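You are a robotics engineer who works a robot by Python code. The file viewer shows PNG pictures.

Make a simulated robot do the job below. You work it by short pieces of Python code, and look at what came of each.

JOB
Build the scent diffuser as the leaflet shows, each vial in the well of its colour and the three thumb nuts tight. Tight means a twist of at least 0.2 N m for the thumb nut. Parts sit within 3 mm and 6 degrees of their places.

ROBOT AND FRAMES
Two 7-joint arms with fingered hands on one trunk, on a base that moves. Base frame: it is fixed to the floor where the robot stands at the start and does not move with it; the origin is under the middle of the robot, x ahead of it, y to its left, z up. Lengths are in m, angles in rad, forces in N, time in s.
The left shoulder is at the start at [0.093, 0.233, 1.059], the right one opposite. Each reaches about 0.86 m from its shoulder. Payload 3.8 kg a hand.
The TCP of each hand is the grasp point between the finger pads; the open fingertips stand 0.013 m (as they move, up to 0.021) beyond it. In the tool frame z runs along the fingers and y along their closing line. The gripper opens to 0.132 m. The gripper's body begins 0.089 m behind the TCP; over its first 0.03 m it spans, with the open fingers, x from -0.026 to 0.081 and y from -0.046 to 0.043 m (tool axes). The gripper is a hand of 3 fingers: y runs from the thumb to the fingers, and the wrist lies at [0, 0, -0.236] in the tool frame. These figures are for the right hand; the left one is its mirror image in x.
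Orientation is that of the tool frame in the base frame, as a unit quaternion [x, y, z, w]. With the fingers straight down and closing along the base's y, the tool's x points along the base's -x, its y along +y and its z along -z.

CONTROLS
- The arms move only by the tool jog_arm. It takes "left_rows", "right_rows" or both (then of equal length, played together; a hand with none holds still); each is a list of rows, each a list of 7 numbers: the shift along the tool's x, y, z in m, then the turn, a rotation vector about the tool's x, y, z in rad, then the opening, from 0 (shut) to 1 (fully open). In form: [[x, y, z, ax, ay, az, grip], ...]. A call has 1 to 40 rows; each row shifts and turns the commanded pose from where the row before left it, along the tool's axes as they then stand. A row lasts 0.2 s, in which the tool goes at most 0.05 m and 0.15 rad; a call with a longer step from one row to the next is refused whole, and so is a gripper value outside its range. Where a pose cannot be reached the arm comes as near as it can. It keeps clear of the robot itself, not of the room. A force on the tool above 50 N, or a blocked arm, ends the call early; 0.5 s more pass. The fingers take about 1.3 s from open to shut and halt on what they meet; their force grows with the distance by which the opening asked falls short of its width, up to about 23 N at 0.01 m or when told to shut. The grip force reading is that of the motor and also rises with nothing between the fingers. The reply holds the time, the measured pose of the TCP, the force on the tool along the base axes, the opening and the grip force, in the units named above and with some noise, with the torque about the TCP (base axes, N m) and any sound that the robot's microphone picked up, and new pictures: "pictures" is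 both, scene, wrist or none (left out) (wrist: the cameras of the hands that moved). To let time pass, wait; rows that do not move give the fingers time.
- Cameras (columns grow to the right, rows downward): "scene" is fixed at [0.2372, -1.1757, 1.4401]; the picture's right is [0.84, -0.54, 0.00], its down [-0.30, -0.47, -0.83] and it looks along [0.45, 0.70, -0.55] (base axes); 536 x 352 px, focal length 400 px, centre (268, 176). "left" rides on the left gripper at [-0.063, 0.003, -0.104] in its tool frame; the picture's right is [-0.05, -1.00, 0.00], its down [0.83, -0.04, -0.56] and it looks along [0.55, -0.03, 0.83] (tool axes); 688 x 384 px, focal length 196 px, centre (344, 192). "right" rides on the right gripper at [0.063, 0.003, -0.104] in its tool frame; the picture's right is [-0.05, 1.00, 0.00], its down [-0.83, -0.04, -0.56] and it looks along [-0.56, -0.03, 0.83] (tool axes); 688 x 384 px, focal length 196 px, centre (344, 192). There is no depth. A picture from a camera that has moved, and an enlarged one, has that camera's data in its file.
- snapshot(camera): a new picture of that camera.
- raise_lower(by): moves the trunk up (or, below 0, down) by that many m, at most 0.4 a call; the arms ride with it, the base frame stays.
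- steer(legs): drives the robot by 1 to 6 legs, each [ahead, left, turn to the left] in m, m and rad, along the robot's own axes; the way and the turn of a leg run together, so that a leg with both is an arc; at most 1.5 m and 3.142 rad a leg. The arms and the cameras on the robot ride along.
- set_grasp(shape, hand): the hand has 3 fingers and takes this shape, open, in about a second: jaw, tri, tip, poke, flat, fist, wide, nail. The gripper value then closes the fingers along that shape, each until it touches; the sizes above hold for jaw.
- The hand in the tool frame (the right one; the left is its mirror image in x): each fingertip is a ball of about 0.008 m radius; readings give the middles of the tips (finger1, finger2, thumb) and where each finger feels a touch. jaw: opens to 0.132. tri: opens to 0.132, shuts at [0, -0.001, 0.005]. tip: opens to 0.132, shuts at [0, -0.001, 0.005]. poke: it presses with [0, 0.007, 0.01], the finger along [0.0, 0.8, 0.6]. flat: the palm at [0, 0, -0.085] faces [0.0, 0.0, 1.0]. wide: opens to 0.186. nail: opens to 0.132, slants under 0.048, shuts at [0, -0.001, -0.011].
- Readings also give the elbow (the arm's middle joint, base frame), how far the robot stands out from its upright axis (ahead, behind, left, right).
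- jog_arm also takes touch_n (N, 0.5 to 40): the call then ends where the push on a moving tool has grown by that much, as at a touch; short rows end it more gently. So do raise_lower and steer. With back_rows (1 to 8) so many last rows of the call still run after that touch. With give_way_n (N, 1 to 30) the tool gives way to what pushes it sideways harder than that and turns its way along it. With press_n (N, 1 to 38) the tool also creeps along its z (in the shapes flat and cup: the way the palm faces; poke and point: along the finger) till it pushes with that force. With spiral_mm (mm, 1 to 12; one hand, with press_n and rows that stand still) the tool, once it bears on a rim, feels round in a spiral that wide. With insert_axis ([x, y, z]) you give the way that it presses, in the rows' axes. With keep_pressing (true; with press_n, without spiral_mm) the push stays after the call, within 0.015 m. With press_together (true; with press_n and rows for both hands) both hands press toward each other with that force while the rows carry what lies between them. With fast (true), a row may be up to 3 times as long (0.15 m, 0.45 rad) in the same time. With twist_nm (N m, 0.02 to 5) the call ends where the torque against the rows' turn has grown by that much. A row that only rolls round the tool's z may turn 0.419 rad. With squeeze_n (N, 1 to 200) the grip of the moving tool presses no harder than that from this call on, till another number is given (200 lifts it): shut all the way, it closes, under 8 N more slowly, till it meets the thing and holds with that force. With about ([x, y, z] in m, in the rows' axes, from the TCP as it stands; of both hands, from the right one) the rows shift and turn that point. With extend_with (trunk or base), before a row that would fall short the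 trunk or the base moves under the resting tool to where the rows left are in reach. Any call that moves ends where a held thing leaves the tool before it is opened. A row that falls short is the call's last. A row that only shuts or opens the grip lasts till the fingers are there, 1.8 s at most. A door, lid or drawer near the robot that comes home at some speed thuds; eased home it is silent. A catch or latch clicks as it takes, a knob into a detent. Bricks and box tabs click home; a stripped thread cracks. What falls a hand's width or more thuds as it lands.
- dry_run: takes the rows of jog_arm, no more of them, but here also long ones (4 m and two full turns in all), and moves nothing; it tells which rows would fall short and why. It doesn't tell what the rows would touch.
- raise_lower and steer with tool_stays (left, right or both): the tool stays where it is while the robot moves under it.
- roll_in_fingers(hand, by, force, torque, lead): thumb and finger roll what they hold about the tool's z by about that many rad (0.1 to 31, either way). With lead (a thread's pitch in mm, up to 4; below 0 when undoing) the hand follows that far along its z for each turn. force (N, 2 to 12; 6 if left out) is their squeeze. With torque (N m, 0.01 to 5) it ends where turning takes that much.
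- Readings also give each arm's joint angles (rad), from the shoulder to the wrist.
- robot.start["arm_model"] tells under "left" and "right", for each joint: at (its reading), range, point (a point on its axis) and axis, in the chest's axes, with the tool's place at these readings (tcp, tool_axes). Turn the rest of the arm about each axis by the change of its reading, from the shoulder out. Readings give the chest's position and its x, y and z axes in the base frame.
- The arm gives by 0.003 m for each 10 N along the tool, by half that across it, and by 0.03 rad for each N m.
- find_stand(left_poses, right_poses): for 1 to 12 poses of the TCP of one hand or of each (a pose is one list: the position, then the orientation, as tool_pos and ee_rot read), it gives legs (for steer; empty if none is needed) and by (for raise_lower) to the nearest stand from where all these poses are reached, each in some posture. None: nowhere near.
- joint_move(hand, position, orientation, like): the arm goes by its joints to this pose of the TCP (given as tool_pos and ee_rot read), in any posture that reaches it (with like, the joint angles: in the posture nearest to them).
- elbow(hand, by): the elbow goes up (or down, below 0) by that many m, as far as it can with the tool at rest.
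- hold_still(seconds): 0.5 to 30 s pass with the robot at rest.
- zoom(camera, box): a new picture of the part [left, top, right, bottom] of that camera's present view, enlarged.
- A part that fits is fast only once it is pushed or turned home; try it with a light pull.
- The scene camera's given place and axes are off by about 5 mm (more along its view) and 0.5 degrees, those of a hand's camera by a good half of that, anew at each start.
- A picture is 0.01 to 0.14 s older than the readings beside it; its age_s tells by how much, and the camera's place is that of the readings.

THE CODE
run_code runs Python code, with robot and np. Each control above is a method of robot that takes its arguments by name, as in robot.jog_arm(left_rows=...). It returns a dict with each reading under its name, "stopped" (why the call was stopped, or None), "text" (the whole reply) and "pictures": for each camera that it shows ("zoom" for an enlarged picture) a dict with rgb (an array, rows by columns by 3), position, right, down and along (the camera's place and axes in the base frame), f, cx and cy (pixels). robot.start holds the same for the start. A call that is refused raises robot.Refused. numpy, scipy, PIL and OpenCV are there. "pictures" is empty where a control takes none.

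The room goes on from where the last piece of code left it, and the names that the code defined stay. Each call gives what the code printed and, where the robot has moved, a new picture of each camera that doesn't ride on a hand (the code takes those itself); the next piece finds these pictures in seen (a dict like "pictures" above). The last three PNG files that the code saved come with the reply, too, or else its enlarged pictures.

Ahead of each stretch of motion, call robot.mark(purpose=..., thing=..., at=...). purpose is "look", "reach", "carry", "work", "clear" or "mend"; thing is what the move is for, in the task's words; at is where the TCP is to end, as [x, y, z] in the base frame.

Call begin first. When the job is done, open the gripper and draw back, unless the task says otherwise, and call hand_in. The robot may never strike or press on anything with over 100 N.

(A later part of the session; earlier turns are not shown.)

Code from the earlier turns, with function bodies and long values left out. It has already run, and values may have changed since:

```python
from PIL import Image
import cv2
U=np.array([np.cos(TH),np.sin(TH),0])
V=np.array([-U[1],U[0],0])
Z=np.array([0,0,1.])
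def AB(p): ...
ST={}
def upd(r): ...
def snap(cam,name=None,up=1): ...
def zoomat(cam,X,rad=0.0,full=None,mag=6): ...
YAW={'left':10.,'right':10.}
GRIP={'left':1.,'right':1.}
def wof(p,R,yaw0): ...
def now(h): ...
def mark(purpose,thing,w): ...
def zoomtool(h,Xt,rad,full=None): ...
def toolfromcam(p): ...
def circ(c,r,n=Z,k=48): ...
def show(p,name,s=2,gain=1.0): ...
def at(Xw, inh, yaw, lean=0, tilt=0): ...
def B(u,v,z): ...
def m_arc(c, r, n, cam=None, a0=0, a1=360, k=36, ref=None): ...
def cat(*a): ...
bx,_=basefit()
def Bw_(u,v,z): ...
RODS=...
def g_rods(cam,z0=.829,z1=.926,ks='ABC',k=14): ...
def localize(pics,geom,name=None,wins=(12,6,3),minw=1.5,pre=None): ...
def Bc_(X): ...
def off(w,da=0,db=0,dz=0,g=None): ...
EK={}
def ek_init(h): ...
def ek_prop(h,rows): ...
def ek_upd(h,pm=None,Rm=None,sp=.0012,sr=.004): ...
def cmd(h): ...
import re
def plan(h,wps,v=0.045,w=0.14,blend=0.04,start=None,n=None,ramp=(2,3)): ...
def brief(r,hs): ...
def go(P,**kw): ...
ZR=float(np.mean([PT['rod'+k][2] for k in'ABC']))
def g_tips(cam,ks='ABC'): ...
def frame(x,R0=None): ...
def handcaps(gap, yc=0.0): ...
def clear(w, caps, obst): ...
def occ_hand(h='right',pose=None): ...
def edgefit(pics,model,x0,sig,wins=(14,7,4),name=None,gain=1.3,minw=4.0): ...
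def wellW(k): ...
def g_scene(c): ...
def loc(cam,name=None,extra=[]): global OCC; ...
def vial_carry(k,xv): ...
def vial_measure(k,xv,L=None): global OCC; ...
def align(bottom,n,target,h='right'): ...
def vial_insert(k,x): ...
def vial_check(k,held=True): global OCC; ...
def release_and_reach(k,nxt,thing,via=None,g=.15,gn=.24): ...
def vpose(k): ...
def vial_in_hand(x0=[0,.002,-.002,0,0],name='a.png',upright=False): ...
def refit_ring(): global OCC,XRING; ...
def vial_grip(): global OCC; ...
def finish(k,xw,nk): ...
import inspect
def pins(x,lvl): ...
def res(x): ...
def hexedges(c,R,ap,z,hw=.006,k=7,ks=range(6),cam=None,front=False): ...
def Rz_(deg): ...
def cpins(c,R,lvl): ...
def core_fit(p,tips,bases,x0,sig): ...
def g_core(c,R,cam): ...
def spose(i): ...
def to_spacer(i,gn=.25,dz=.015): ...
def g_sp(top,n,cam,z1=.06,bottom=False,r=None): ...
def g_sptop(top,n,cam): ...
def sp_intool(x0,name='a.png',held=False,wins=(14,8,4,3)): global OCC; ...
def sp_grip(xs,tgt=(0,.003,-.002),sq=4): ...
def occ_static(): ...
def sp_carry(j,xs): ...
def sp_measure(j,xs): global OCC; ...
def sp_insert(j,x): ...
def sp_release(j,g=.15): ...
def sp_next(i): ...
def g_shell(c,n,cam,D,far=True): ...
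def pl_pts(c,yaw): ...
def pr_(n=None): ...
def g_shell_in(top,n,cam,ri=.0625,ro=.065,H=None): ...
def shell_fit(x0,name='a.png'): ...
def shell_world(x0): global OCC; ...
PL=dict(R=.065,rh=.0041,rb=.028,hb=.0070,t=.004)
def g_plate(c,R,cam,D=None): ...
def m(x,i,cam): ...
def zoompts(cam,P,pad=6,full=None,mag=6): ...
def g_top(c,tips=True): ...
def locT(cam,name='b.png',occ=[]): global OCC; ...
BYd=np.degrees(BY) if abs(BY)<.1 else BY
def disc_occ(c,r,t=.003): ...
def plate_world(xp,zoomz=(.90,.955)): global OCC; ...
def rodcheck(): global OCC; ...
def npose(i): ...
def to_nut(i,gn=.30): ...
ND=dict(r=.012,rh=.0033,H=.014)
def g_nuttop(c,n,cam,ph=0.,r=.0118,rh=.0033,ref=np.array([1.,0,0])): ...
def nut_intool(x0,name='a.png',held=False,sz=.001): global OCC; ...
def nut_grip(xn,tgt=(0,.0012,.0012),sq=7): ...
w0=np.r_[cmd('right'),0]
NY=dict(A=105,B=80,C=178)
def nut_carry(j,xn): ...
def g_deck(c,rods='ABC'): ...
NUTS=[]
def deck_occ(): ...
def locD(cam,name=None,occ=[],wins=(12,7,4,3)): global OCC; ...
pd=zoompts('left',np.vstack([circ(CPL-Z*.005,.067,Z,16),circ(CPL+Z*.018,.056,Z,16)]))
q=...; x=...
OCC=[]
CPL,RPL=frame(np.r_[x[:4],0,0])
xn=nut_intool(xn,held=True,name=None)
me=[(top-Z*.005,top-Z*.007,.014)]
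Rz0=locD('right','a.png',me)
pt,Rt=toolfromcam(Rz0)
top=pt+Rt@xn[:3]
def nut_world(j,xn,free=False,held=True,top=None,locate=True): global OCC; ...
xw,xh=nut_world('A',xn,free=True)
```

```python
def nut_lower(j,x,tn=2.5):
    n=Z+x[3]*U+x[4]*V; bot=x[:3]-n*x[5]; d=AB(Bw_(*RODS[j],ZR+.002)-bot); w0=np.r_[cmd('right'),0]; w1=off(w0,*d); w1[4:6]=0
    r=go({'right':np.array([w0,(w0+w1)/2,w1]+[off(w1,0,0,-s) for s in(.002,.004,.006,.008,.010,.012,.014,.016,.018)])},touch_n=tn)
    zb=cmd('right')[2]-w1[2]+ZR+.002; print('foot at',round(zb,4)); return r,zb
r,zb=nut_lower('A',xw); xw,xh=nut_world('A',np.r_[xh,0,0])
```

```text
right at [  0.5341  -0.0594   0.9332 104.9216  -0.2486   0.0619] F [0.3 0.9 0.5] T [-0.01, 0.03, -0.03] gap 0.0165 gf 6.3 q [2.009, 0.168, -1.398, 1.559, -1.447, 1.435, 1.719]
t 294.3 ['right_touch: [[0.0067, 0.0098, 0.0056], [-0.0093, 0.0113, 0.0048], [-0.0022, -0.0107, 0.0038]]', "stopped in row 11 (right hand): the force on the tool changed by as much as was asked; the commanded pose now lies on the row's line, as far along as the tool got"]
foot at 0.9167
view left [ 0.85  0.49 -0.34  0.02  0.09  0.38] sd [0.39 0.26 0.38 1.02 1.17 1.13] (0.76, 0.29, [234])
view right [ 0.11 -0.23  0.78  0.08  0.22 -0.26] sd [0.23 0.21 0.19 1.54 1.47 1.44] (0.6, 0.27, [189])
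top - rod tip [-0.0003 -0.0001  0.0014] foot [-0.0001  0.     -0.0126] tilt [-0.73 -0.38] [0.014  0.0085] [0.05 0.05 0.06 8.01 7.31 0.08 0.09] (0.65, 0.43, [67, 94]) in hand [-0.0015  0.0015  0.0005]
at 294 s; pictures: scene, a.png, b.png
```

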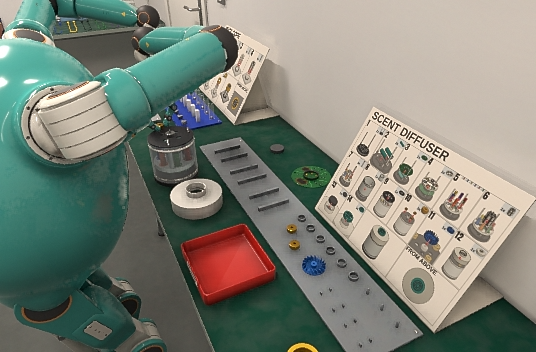

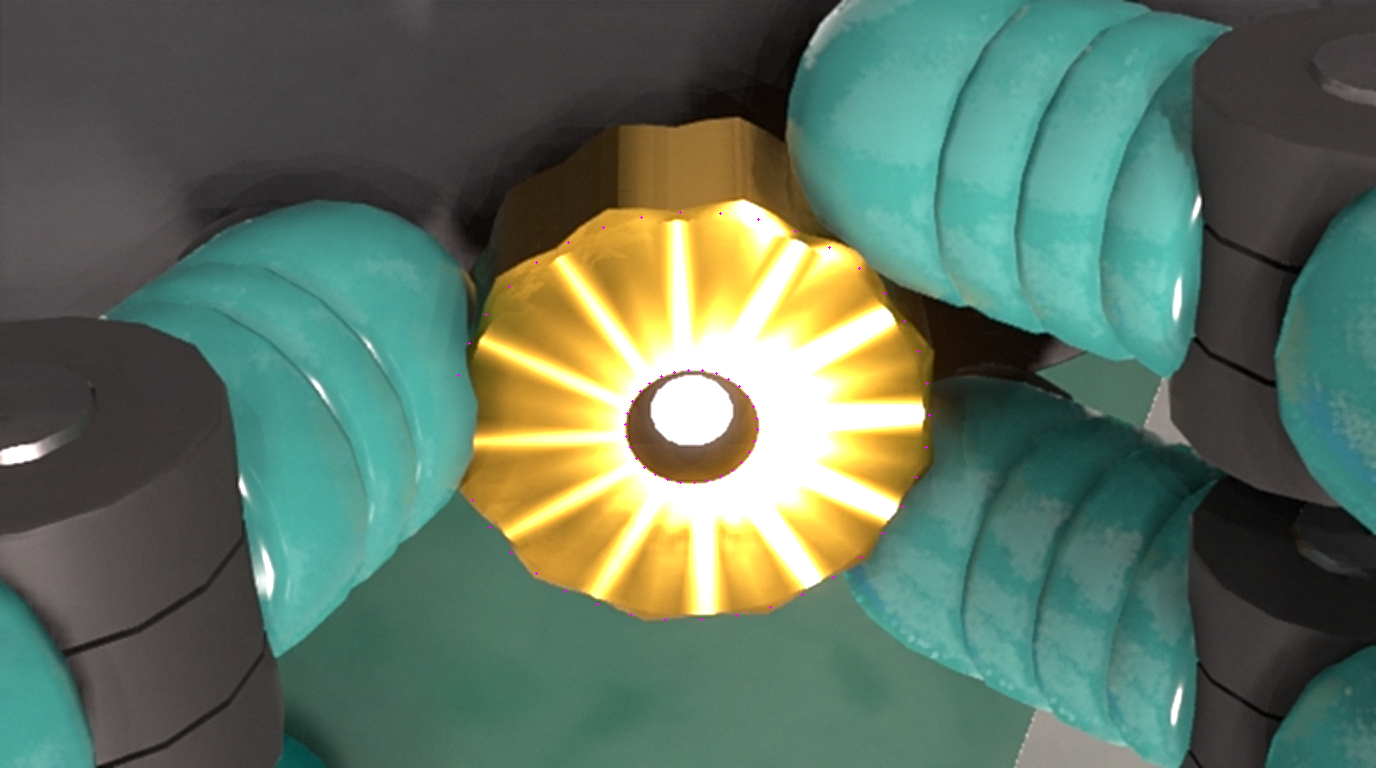

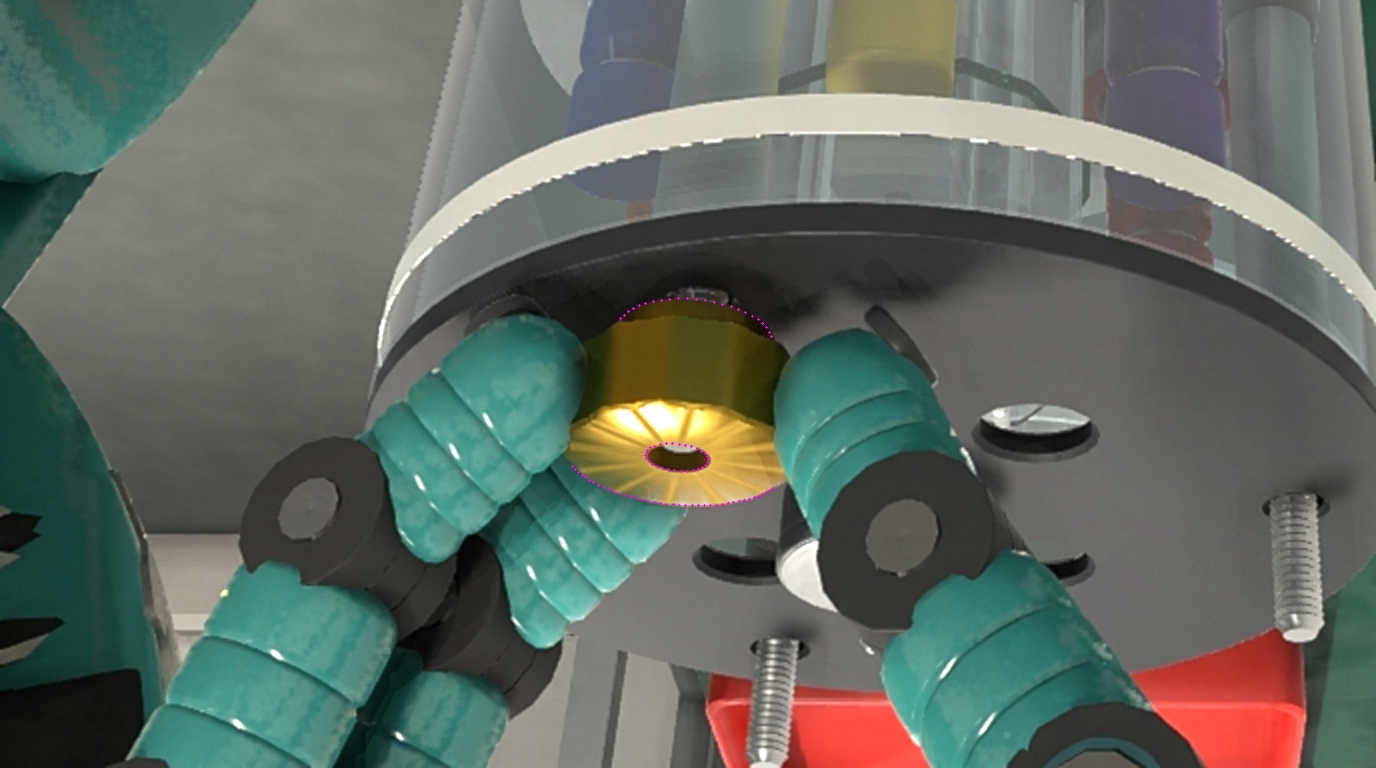

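```python
mark('work','thumb nut',off(cmd('right'),dz=-.003))
def roll(by,**kw):
    r=upd(robot.roll_in_fingers(hand='right',by=by,**kw)); ek_init('right'); brief(r,['right'])
    print([l for l in r['text'].split('\n') if not l.startswith(('left','right_','clock','chest','robot x','trunk','stands'))]); print(ST['right_fingertips']); return r
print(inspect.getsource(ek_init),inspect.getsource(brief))
r=roll(6.3,force=6,torque=.1,lead=.6)
xw,xh=nut_world('A',None,held=False,top=Bw_(*RODS['A'],ZR))
```

```text
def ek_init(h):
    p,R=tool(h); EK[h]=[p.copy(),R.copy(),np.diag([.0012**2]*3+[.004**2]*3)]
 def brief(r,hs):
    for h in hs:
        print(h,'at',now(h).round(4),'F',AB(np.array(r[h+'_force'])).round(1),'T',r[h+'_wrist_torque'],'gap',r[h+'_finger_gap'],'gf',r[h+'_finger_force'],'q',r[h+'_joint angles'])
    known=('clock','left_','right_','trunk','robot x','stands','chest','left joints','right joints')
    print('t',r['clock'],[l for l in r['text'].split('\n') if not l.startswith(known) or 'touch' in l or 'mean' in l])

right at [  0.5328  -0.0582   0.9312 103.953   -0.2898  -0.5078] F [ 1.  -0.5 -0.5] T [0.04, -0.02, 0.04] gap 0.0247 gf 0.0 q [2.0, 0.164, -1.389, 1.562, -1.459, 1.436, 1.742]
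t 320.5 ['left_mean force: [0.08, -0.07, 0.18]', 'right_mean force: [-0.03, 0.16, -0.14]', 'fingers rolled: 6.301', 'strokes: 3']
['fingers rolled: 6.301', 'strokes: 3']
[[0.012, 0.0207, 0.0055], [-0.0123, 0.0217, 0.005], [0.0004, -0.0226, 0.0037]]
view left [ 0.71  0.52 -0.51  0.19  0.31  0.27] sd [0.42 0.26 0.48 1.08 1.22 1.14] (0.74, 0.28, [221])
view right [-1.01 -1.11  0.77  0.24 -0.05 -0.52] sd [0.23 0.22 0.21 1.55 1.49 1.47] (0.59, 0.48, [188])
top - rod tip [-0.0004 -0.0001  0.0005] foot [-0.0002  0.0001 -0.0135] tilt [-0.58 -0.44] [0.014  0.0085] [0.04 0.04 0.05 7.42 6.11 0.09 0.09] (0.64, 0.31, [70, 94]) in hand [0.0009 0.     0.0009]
at 321 s; pictures: scene, a.png, b.png
```

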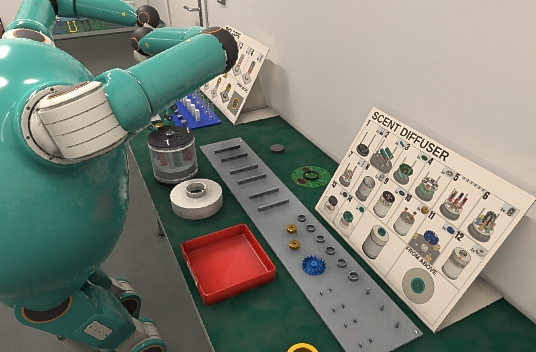

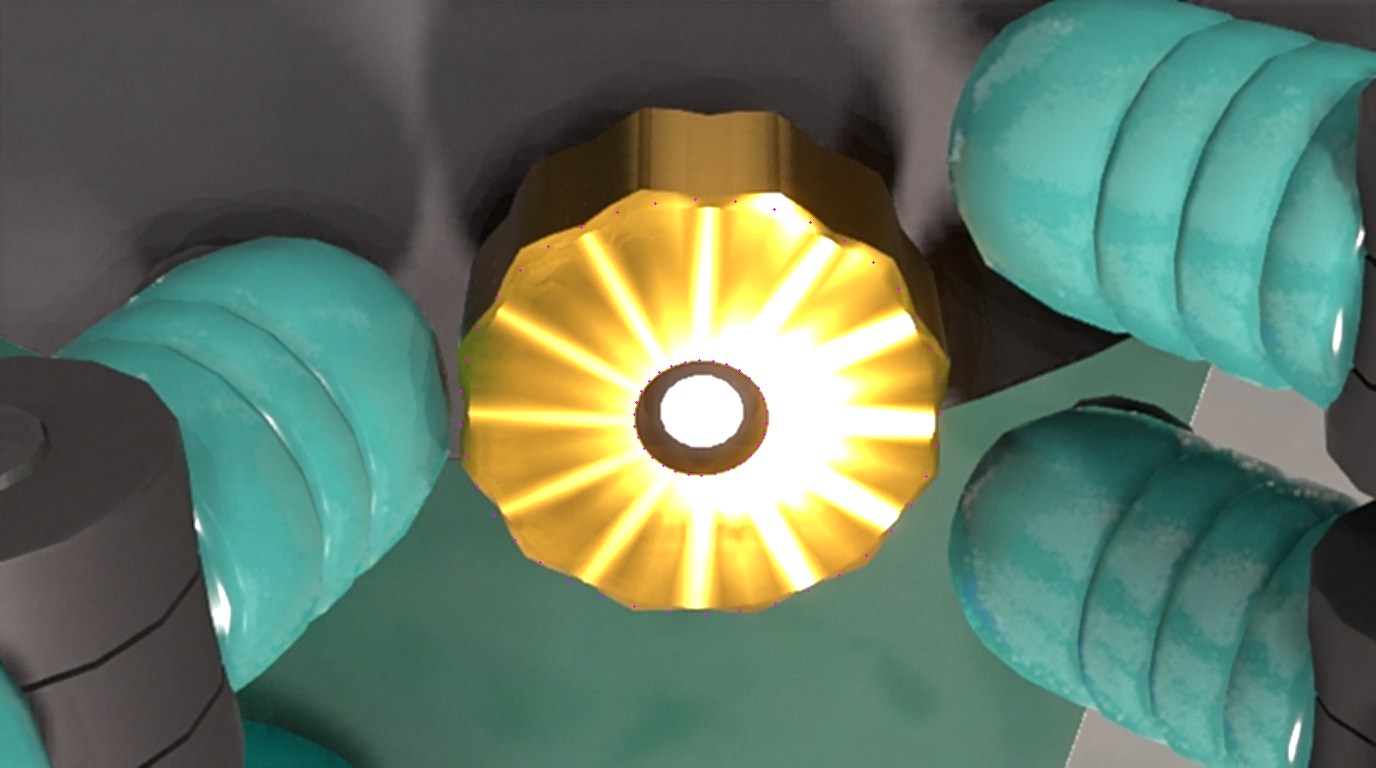

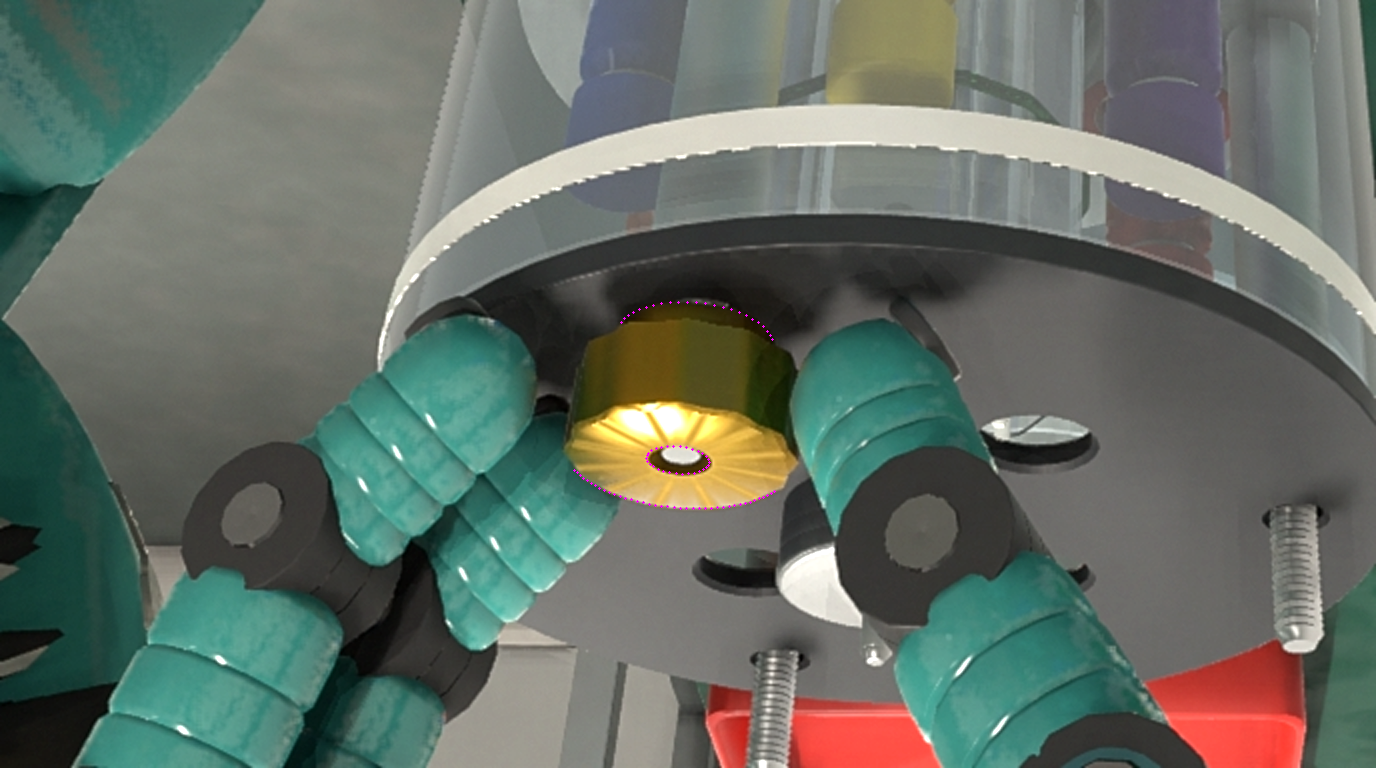

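```python
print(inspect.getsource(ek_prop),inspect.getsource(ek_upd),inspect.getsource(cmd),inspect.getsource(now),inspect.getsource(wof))
mob=[(bx[0],bx[1],.924,.013),(bx[0],bx[1],.933,.002)]
a,b,_=B(*RODS['A'],0)
print([(g,min(round(clear([a,b,.930,yw,0,0],handcaps(g),mob)*1000,1) for yw in range(0,360,5))) for g in(.017,.027)])
def rollrows(ang,g,step=.41):
    # ang in degrees, + = tighten (clockwise from above)
    A=abs(np.radians(ang)); n=max(1,int(np.ceil(A/step+1.0)))
    while True:
        w=np.minimum(1,np.minimum(np.arange(1,n+1),np.arange(n,0,-1))*.45); s=w/w.sum()*A
        if s.max()<=step: break
        n+=1
    return [[0,0,0,0,0,float(np.sign(ang)*x),g] for x in s]
yw=now('right')[3]; rows=[[.0009,0,.0005,0,0,0,.21]]+rollrows(-(365-yw),.21)
print(yw,robot.dry_run(right_rows=rows+rollrows(320,.21))['text'][:400])
```

```text
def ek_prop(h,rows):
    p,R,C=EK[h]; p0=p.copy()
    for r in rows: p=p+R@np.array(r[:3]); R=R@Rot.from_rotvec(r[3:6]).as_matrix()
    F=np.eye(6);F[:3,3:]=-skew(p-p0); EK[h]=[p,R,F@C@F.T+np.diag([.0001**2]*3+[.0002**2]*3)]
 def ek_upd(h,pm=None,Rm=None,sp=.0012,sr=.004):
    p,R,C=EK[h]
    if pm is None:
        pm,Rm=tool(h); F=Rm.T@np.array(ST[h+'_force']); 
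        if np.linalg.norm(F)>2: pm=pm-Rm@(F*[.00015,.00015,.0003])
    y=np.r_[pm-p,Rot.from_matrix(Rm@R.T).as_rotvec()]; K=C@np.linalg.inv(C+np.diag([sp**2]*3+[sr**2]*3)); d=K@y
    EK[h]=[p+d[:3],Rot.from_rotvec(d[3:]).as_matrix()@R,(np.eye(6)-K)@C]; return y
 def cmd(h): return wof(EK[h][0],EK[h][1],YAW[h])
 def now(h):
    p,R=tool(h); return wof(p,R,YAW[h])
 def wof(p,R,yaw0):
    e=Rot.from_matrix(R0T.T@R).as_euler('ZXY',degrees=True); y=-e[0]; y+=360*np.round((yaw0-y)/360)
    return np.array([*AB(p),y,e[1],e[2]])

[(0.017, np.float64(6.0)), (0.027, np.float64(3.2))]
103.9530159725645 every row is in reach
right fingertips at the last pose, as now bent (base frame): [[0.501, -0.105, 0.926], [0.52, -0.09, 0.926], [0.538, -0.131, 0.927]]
at 321 s; pictures: scene
```

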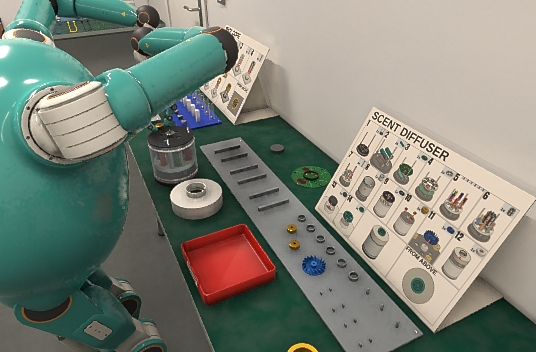

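```python
def spin(rows,**kw):
    t=robot.dry_run(right_rows=rows)['text']; assert 'every row' in t,t
    r=upd(robot.jog_arm(right_rows=rows,**kw)); k=len(rows)
    if r['stopped']:
        m=re.search(r'row (\d+)',r['stopped']); k=int(m.group(1)) if m else k
    YAW['right']-=np.degrees(sum(x[5] for x in rows[:k])); GRIP['right']=rows[k-1][6]
    if r['stopped']: ek_init('right')
    else: ek_prop('right',rows); ek_upd('right')
    YAW['right']=now('right')[3]; brief(r,['right']); return r
def back_and_grip(to=365,shift=(0,0,0),sq=9,g=.215):
    yw=cmd('right')[3]; return spin([[*shift,0,0,0,g]]+rollrows(-(to-yw),g)+[[0,0,0,0,0,0,0]],squeeze_n=sq)
def screw(ang=320,tw=.08): return spin(rollrows(ang,0),twist_nm=tw)
YAW['right']=104
r=back_and_grip(shift=(.0009,0,.0005)); print(ST['right_fingertips'])
assert len(ST['right_touch'])==3
r=screw(); print(ST['right_fingertips'])
xw,xh=nut_world('A',None,held=False,top=Bw_(*RODS['A'],ZR-.0005))
```

```text
right at [  0.5325  -0.0591   0.9311 364.9673  -0.3396   0.4614] F [-0.3 -0.1 -0.4] T [-0.03, -0.03, 0.03] gap 0.0164 gf 5.7 q [1.92, 0.148, -1.312, 1.564, -1.539, 1.524, -2.81]
t 325.0 ['right_touch: [[0.0073, 0.0113, 0.0053], [-0.0085, 0.0085, 0.0054], [0.0011, -0.0116, 0.0041]]']
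[[0.0119, 0.0158, 0.0055], [-0.0113, 0.0134, 0.0042], [-0.0001, -0.0178, 0.0038]]
right at [ 0.533  -0.059   0.9307 44.8992 -0.7246 -0.0128] F [1.5 2.3 0.2] T [0.02, 0.0, 0.02] gap 0.0156 gf 9.3 q [2.023, 0.173, -1.417, 1.566, -1.431, 1.405, 2.768]
t 328.4 ['right_touch: [[0.0072, 0.0122, 0.0057], [-0.0081, 0.0097, 0.0051], [0.0007, -0.0111, 0.0042]]']
[[0.0119, 0.0158, 0.0055], [-0.0113, 0.0134, 0.0042], [0.0002, -0.0176, 0.0039]]
view left [ 0.74  0.45 -0.43 -0.03  0.3   0.25] sd [0.42 0.27 0.46 1.11 1.24 1.16] (0.74, 0.29, [218])
view right [-0.35 -0.24  0.19  0.42 -0.06 -0.31] sd [0.2  0.23 0.17 1.45 1.4  1.45] (0.54, 0.55, [259])
top - rod tip [ 0.0004 -0.0002 -0.0002] foot [ 0.0003  0.0001 -0.0142] tilt [ 0.45 -1.05] [0.014  0.0085] [0.05 0.05 0.07 9.26 8.3  0.09 0.09] (0.5, 0.68, [66, 67]) in hand [0.0009 0.0013 0.0003]
at 328 s; pictures: scene, a.png, b.png
```

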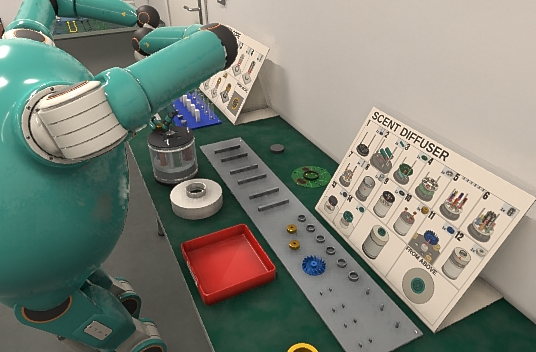

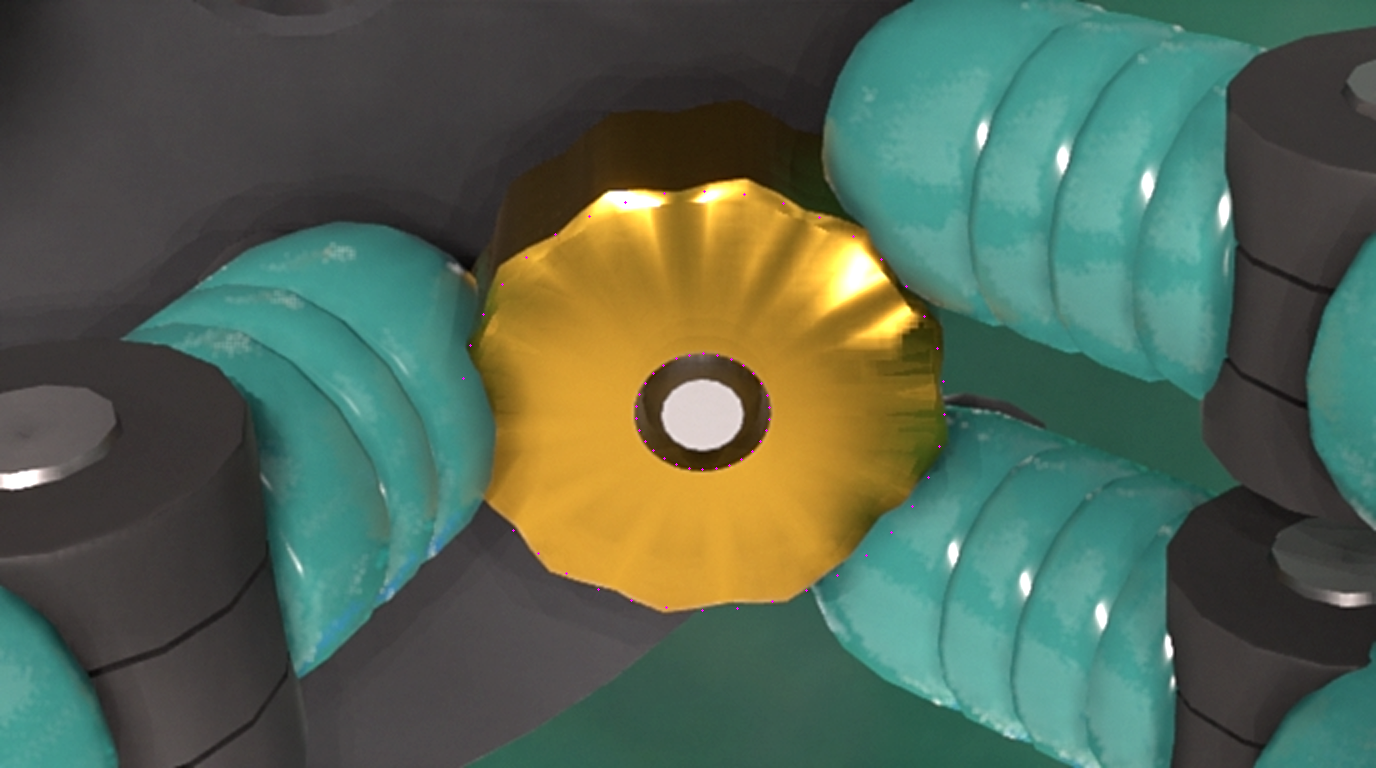

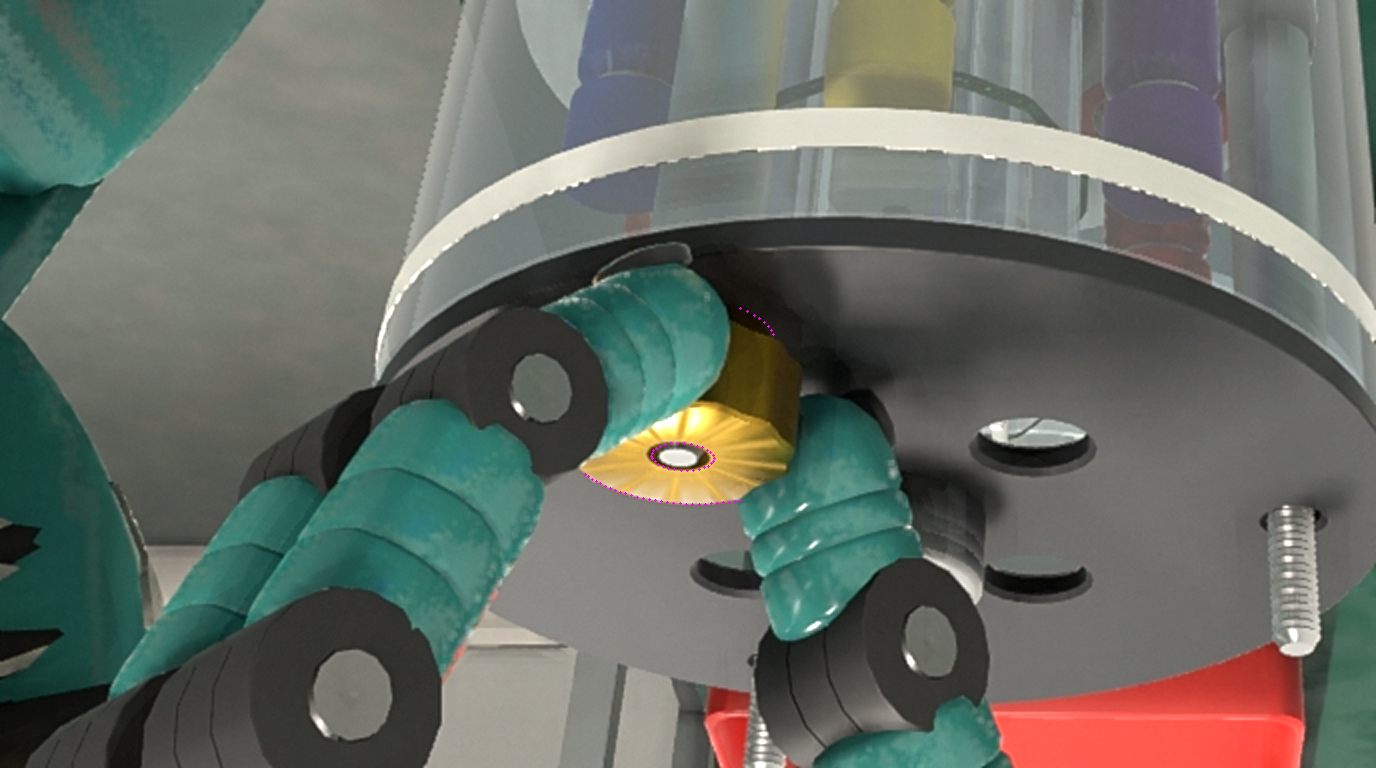

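```python
sh=(U*-.0004+V*.001)@EK['right'][1]
for k in range(3):
    r=back_and_grip(shift=tuple(sh) if k==0 else (0,0,0)); assert len(ST['right_touch'])==3
    r=screw(); print(ST['right_fingertips'])
    if r['stopped']: break
xw,xh=nut_world('A',None,held=False,top=Bw_(*RODS['A'],ZR-.002))
```

```text
right at [  0.532   -0.0574   0.9301 364.9673  -0.3396   0.4614] F [-0.5 -0.7  0.3] T [0.01, 0.02, 0.06] gap 0.0148 gf 9.6 q [1.922, 0.143, -1.311, 1.559, -1.539, 1.527, -2.808]
t 333.0 ['right_touch: [[0.0067, 0.0085, 0.005], [-0.0066, 0.0091, 0.0045], [0.0011, -0.0119, 0.0041]]']
right at [ 0.5307 -0.0575  0.9303 45.1534 -0.2544  0.0312] F [ 0.1 -1.4  0.1] T [0.02, -0.04, 0.0] gap 0.0153 gf 8.9 q [2.021, 0.166, -1.414, 1.564, -1.44, 1.412, 2.77]
t 336.5 ['right_touch: [[0.0072, 0.0083, 0.0053], [-0.0084, 0.0086, 0.0049], [0.0011, -0.0118, 0.0038]]']
[[0.0117, 0.012, 0.0047], [-0.0113, 0.0134, 0.0042], [0.0004, -0.0182, 0.004]]
right at [  0.5327  -0.0588   0.931  364.968   -0.2261   0.3458] F [-0.1 -0.9  0.3] T [0.03, 0.0, -0.04] gap 0.0141 gf 6.0 q [1.922, 0.145, -1.311, 1.56, -1.538, 1.529, -2.806]
t 342.0 ['right_touch: [[0.007, 0.0092, 0.0048], [-0.0069, 0.0116, 0.0055], [-0.0005, -0.0109, 0.0039]]']
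right at [ 0.5328 -0.0587  0.9305 44.8991 -0.2542  0.0317] F [ 0.4 -2.8  0.1] T [-0.03, -0.02, 0.02] gap 0.014 gf 8.4 q [2.023, 0.166, -1.415, 1.562, -1.438, 1.412, 2.772]
t 345.5 ['right_touch: [[0.0064, 0.0097, 0.0054], [-0.0077, 0.0096, 0.005], [0.0004, -0.0106, 0.004]]']
[[0.0129, 0.0132, 0.0049], [-0.0122, 0.0138, 0.0047], [0.0004, -0.0182, 0.004]]
right at [  0.5331  -0.0587   0.9311 364.9677  -0.3406   0.3468] F [-0.1 -1.6  0.3] T [-0.02, 0.02, 0.0] gap 0.0149 gf 6.4 q [1.92, 0.147, -1.309, 1.562, -1.541, 1.527, -2.808]
t 351.0 ['right_touch: [[0.0069, 0.0101, 0.0045], [-0.0067, 0.0105, 0.0048], [-0.0002, -0.0112, 0.004]]']
right at [  0.5337  -0.0572   0.9302 118.5882  -0.0318  -0.2542] F [1.2 0.  0.4] T [-0.02, -0.01, -0.06] gap 0.0143 gf 9.1 q [1.983, 0.161, -1.374, 1.562, -1.48, 1.459, 1.489]
t 354.0 ['right_touch: [[0.0074, 0.0085, 0.0053], [-0.0081, 0.01, 0.0049], [0.0003, -0.0109, 0.0033]]', 'stopped in row 13 (right hand): the torque grew by the amount asked; the commanded pose is now the measured one']
[[0.0123, 0.0128, 0.0048], [-0.0122, 0.0138, 0.0047], [-0.0002, -0.0173, 0.0047]]
view left [ 1.39  0.84  0.15  0.16 -0.02  0.84] sd [0.42 0.25 0.39 1.01 1.28 1.2 ] (0.61, 0.5, [235])
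view right [-1.17  0.83  0.47 -0.4  -0.66  0.12] sd [0.22 0.21 0.2  1.55 1.46 1.48] (0.52, 0.39, [184])
top - rod tip [-0.0002 -0.0001 -0.0027] foot [-0.      0.     -0.0167] tilt [-0.59 -0.57] [0.014  0.0085] [0.05 0.05 0.07 9.41 7.76 0.09 0.09] (0.53, 0.59, [56, 81]) in hand [-0.0002  0.0009  0.0031]
at 354 s; pictures: scene, a.png, b.png
```

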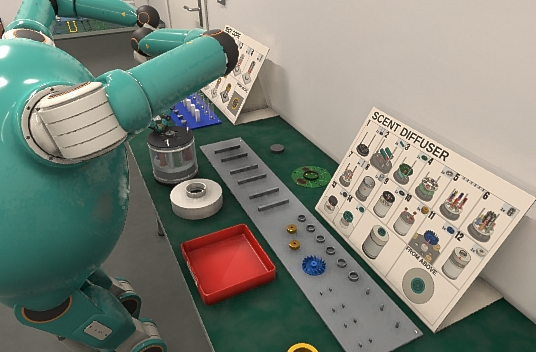

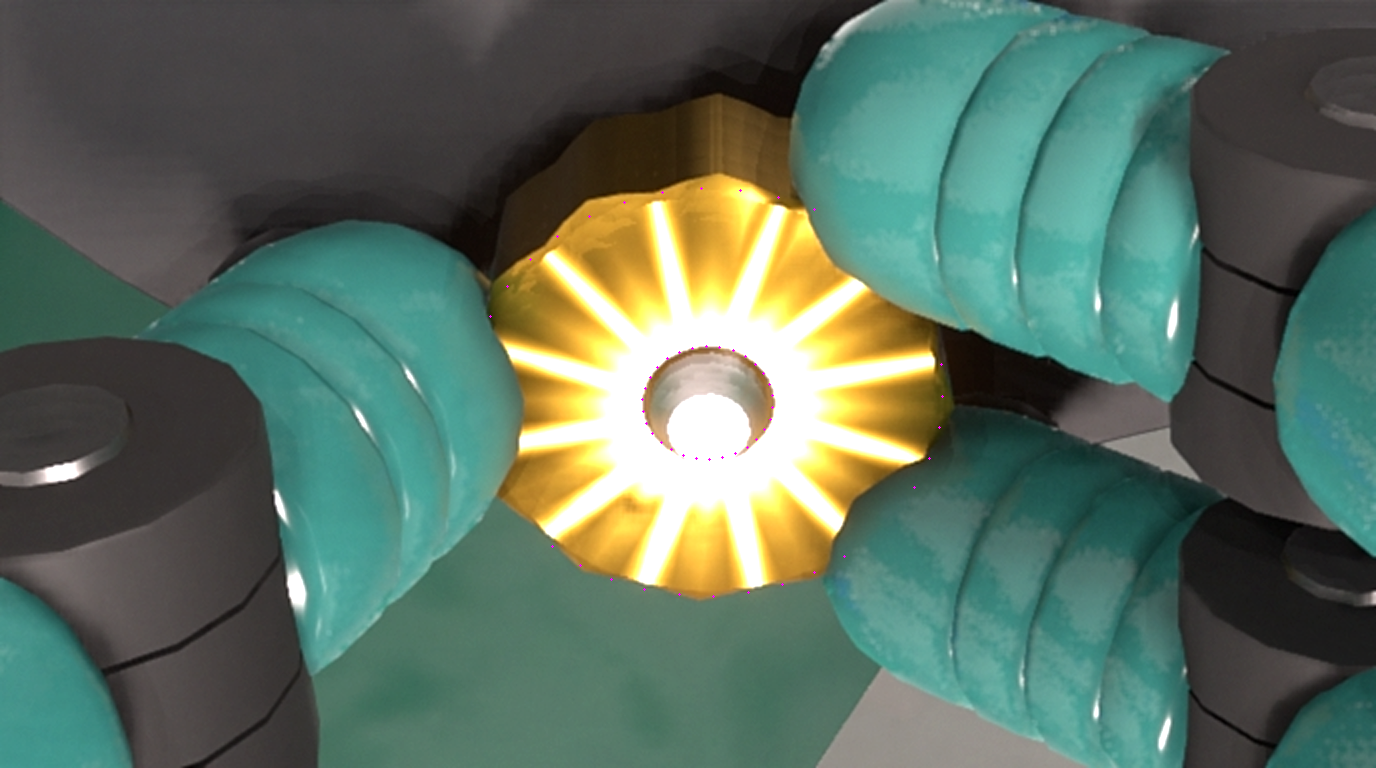

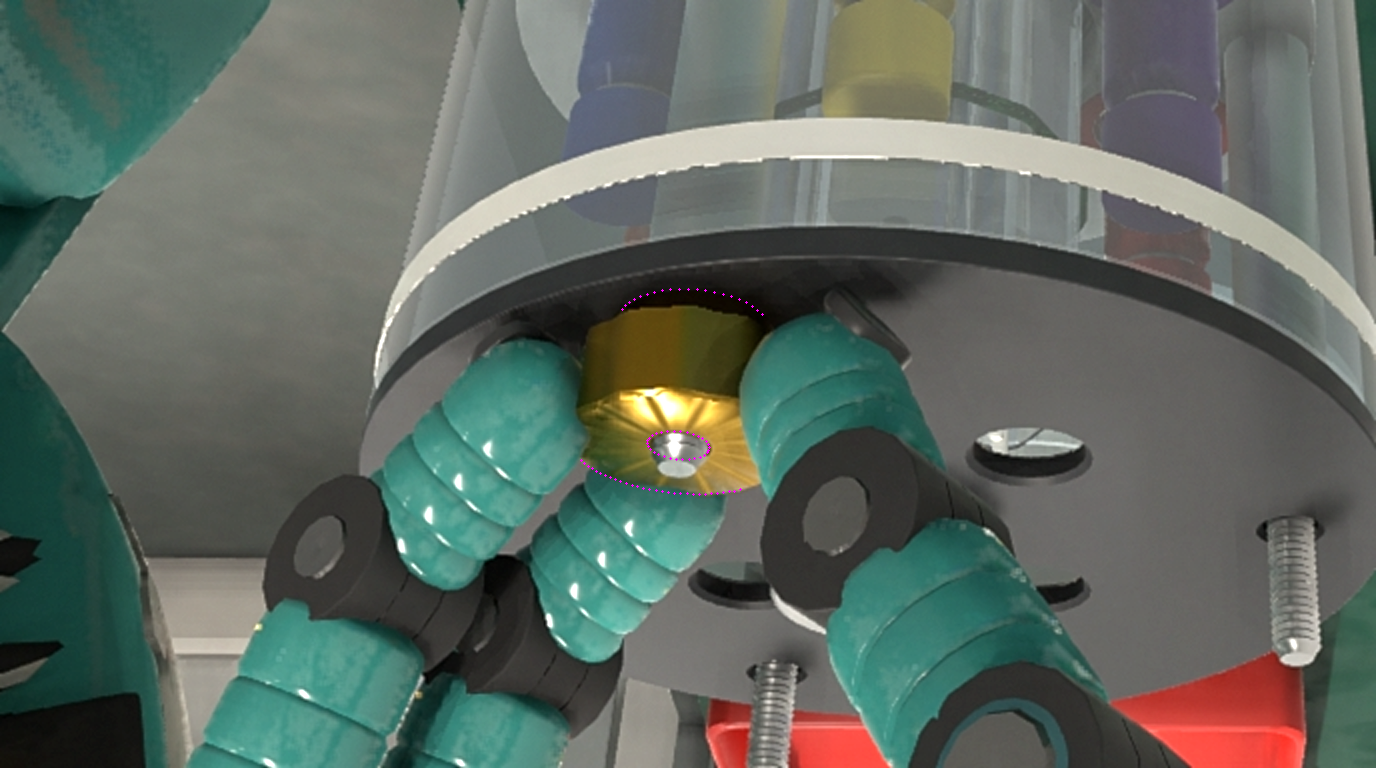

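```python
def asm_shift():
    # pose of the assembly against the mat and bench, seen by the scene camera
    p=robot.zoom(camera='scene',box=[135,135,225,194])['pictures']['zoom']; return np.asarray(p['rgb']).astype(np.float32)
def leftview():
    p=robot.zoom(camera='left',box=[230,150,460,278])['pictures']['zoom']; return np.asarray(p['rgb']).astype(np.float32)
Lref=leftview(); Image.fromarray(Lref.astype('uint8')).resize((1376,768)).save('a.png')
r=spin([[0,0,0,0,0,0,0]]*2,squeeze_n=22)
def tighten(n=5,step=.05,tw=.28):
    r=spin([[0,0,0,0,0,step,0]]*n,twist_nm=tw); print('Tz',ST['right_wrist_torque'][2],[l for l in r['text'].split('\n') if 'heard' in l or 'twist' in l or 'torque' in l and 'wrist' not in l]); return r
r=tighten()
L2=leftview(); Image.fromarray(L2.astype('uint8')).resize((1376,768)).save('b.png')
```

```text
right at [  0.5338  -0.0572   0.9299 118.5884  -0.0954  -0.3495] F [0.6 1.  0.1] T [-0.04, 0.0, -0.07] gap 0.0138 gf 21.4 q [1.981, 0.159, -1.374, 1.562, -1.482, 1.457, 1.491]
t 354.6 ['left_mean force: [-0.15, 0.0, -0.11]', 'right_mean force: [0.84, 1.02, 0.17]', 'right_touch: [[0.008, 0.0087, 0.0051], [-0.0085, 0.0099, 0.0057], [0.0001, -0.0105, 0.0037]]']
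right at [  0.5339  -0.0575   0.9298 105.0833   0.0743   0.0872] F [ 1.5 -0.7  0.6] T [-0.04, 0.01, 0.23] gap 0.0144 gf 22.2 q [1.988, 0.157, -1.381, 1.559, -1.475, 1.456, 1.726]
t 356.3 ['right_touch: [[0.0067, 0.009, 0.0049], [-0.0086, 0.01, 0.0051], [0.0014, -0.0108, 0.0039]]']
Tz 0.23 []
at 356 s; pictures: scene, a.png, b.png
```

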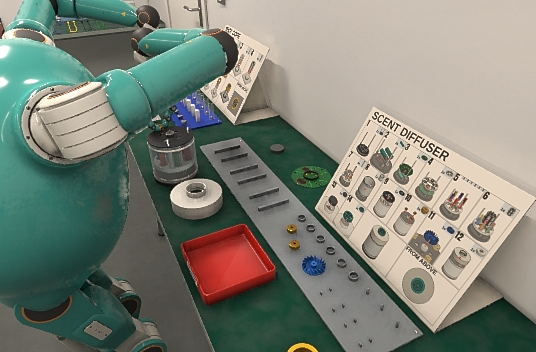

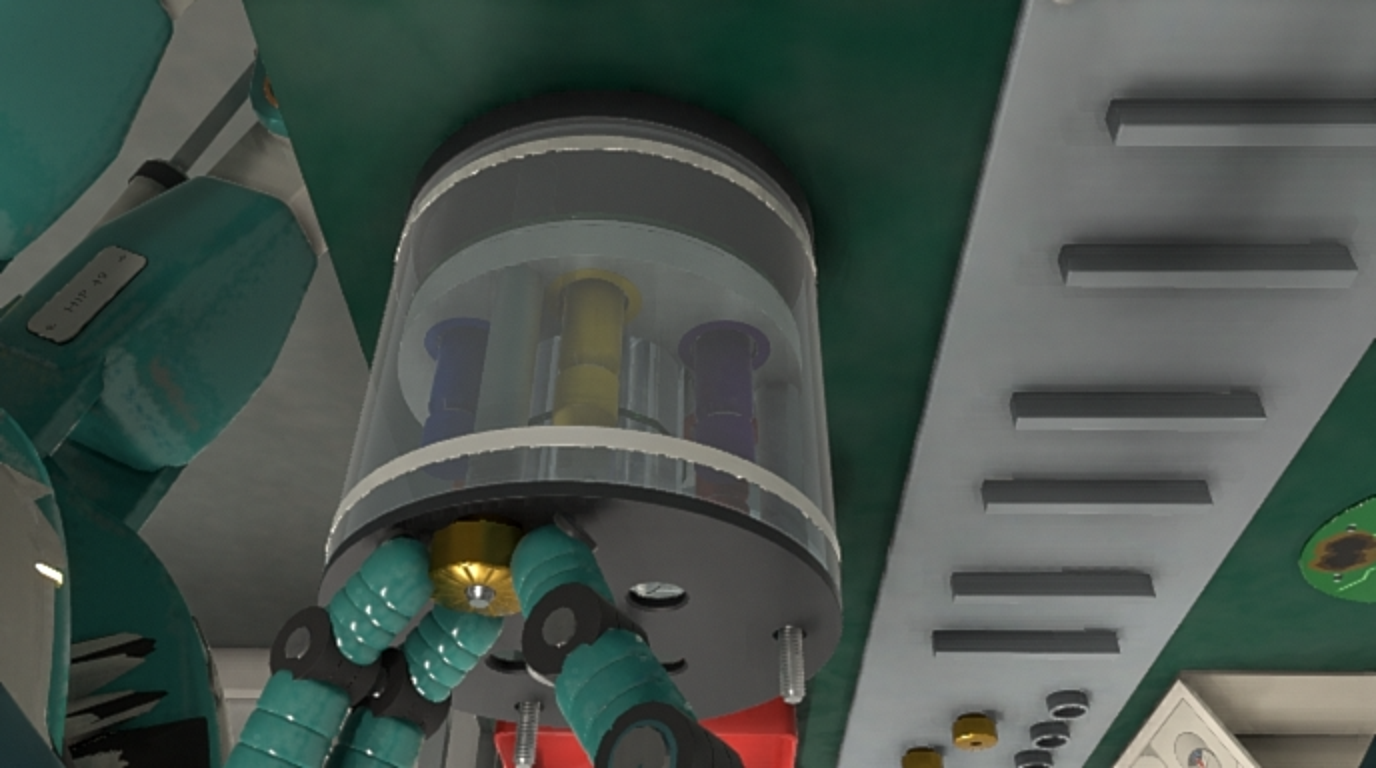

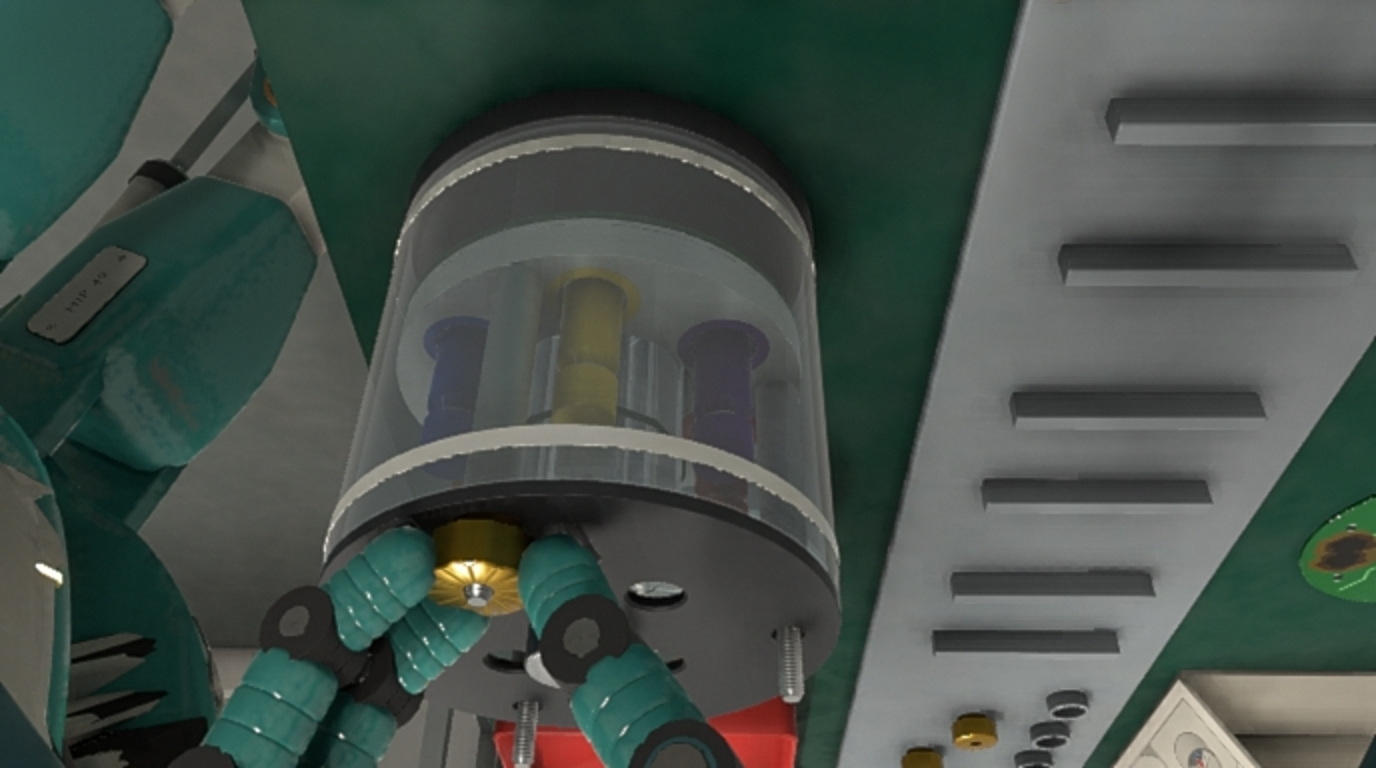

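```python
def nutphase(name=None):
    p=zoomtool('right',[0,.001,.003],.025); 
    if name: show(p,name)
    return p
p0=nutphase('a.png')
r=tighten(n=4,step=.04,tw=.10)
p1=nutphase('c.png'); L3=leftview(); Image.fromarray(L3.astype('uint8')).resize((1376,768)).save('b.png')
def imshift(A,B_,box):
    l,t,r_,b=box; g=lambda I:cv2.GaussianBlur(I[t:b,l:r_].mean(2),(0,0),1); return np.round(cv2.phaseCorrelate(g(A),g(B_),cv2.createHanningWindow((r_-l,b-t),cv2.CV_32F))[0],2)
def moved(A,B_): print('mat',imshift(A,B_,(500,100,680,340)),'foot',imshift(A,B_,(190,35,420,130)),'rod C',imshift(A,B_,(365,290,430,360)))
moved(Lref,L2); moved(Lref,L3)
```

```text
right at [ 0.533  -0.0575  0.9295 95.9999 -0.081   0.081 ] F [ 1.9  0.3 -0.1] T [-0.01, 0.0, 0.19] gap 0.0144 gf 21.5 q [1.993, 0.159, -1.386, 1.559, -1.47, 1.45, 1.883]
t 357.4 ['right_touch: [[0.0072, 0.0093, 0.0048], [-0.0093, 0.0101, 0.0051], [0.0012, -0.011, 0.004]]']
Tz 0.19 []
mat [-0.1  -0.14] foot [ 0.26 -0.36] rod C [-0.65 -0.3 ]
mat [-0.08 -0.12] foot [ 0.45 -0.58] rod C [-0.64 -0.32]
at 357 s; pictures: scene, a.png, c.png, b.png
```

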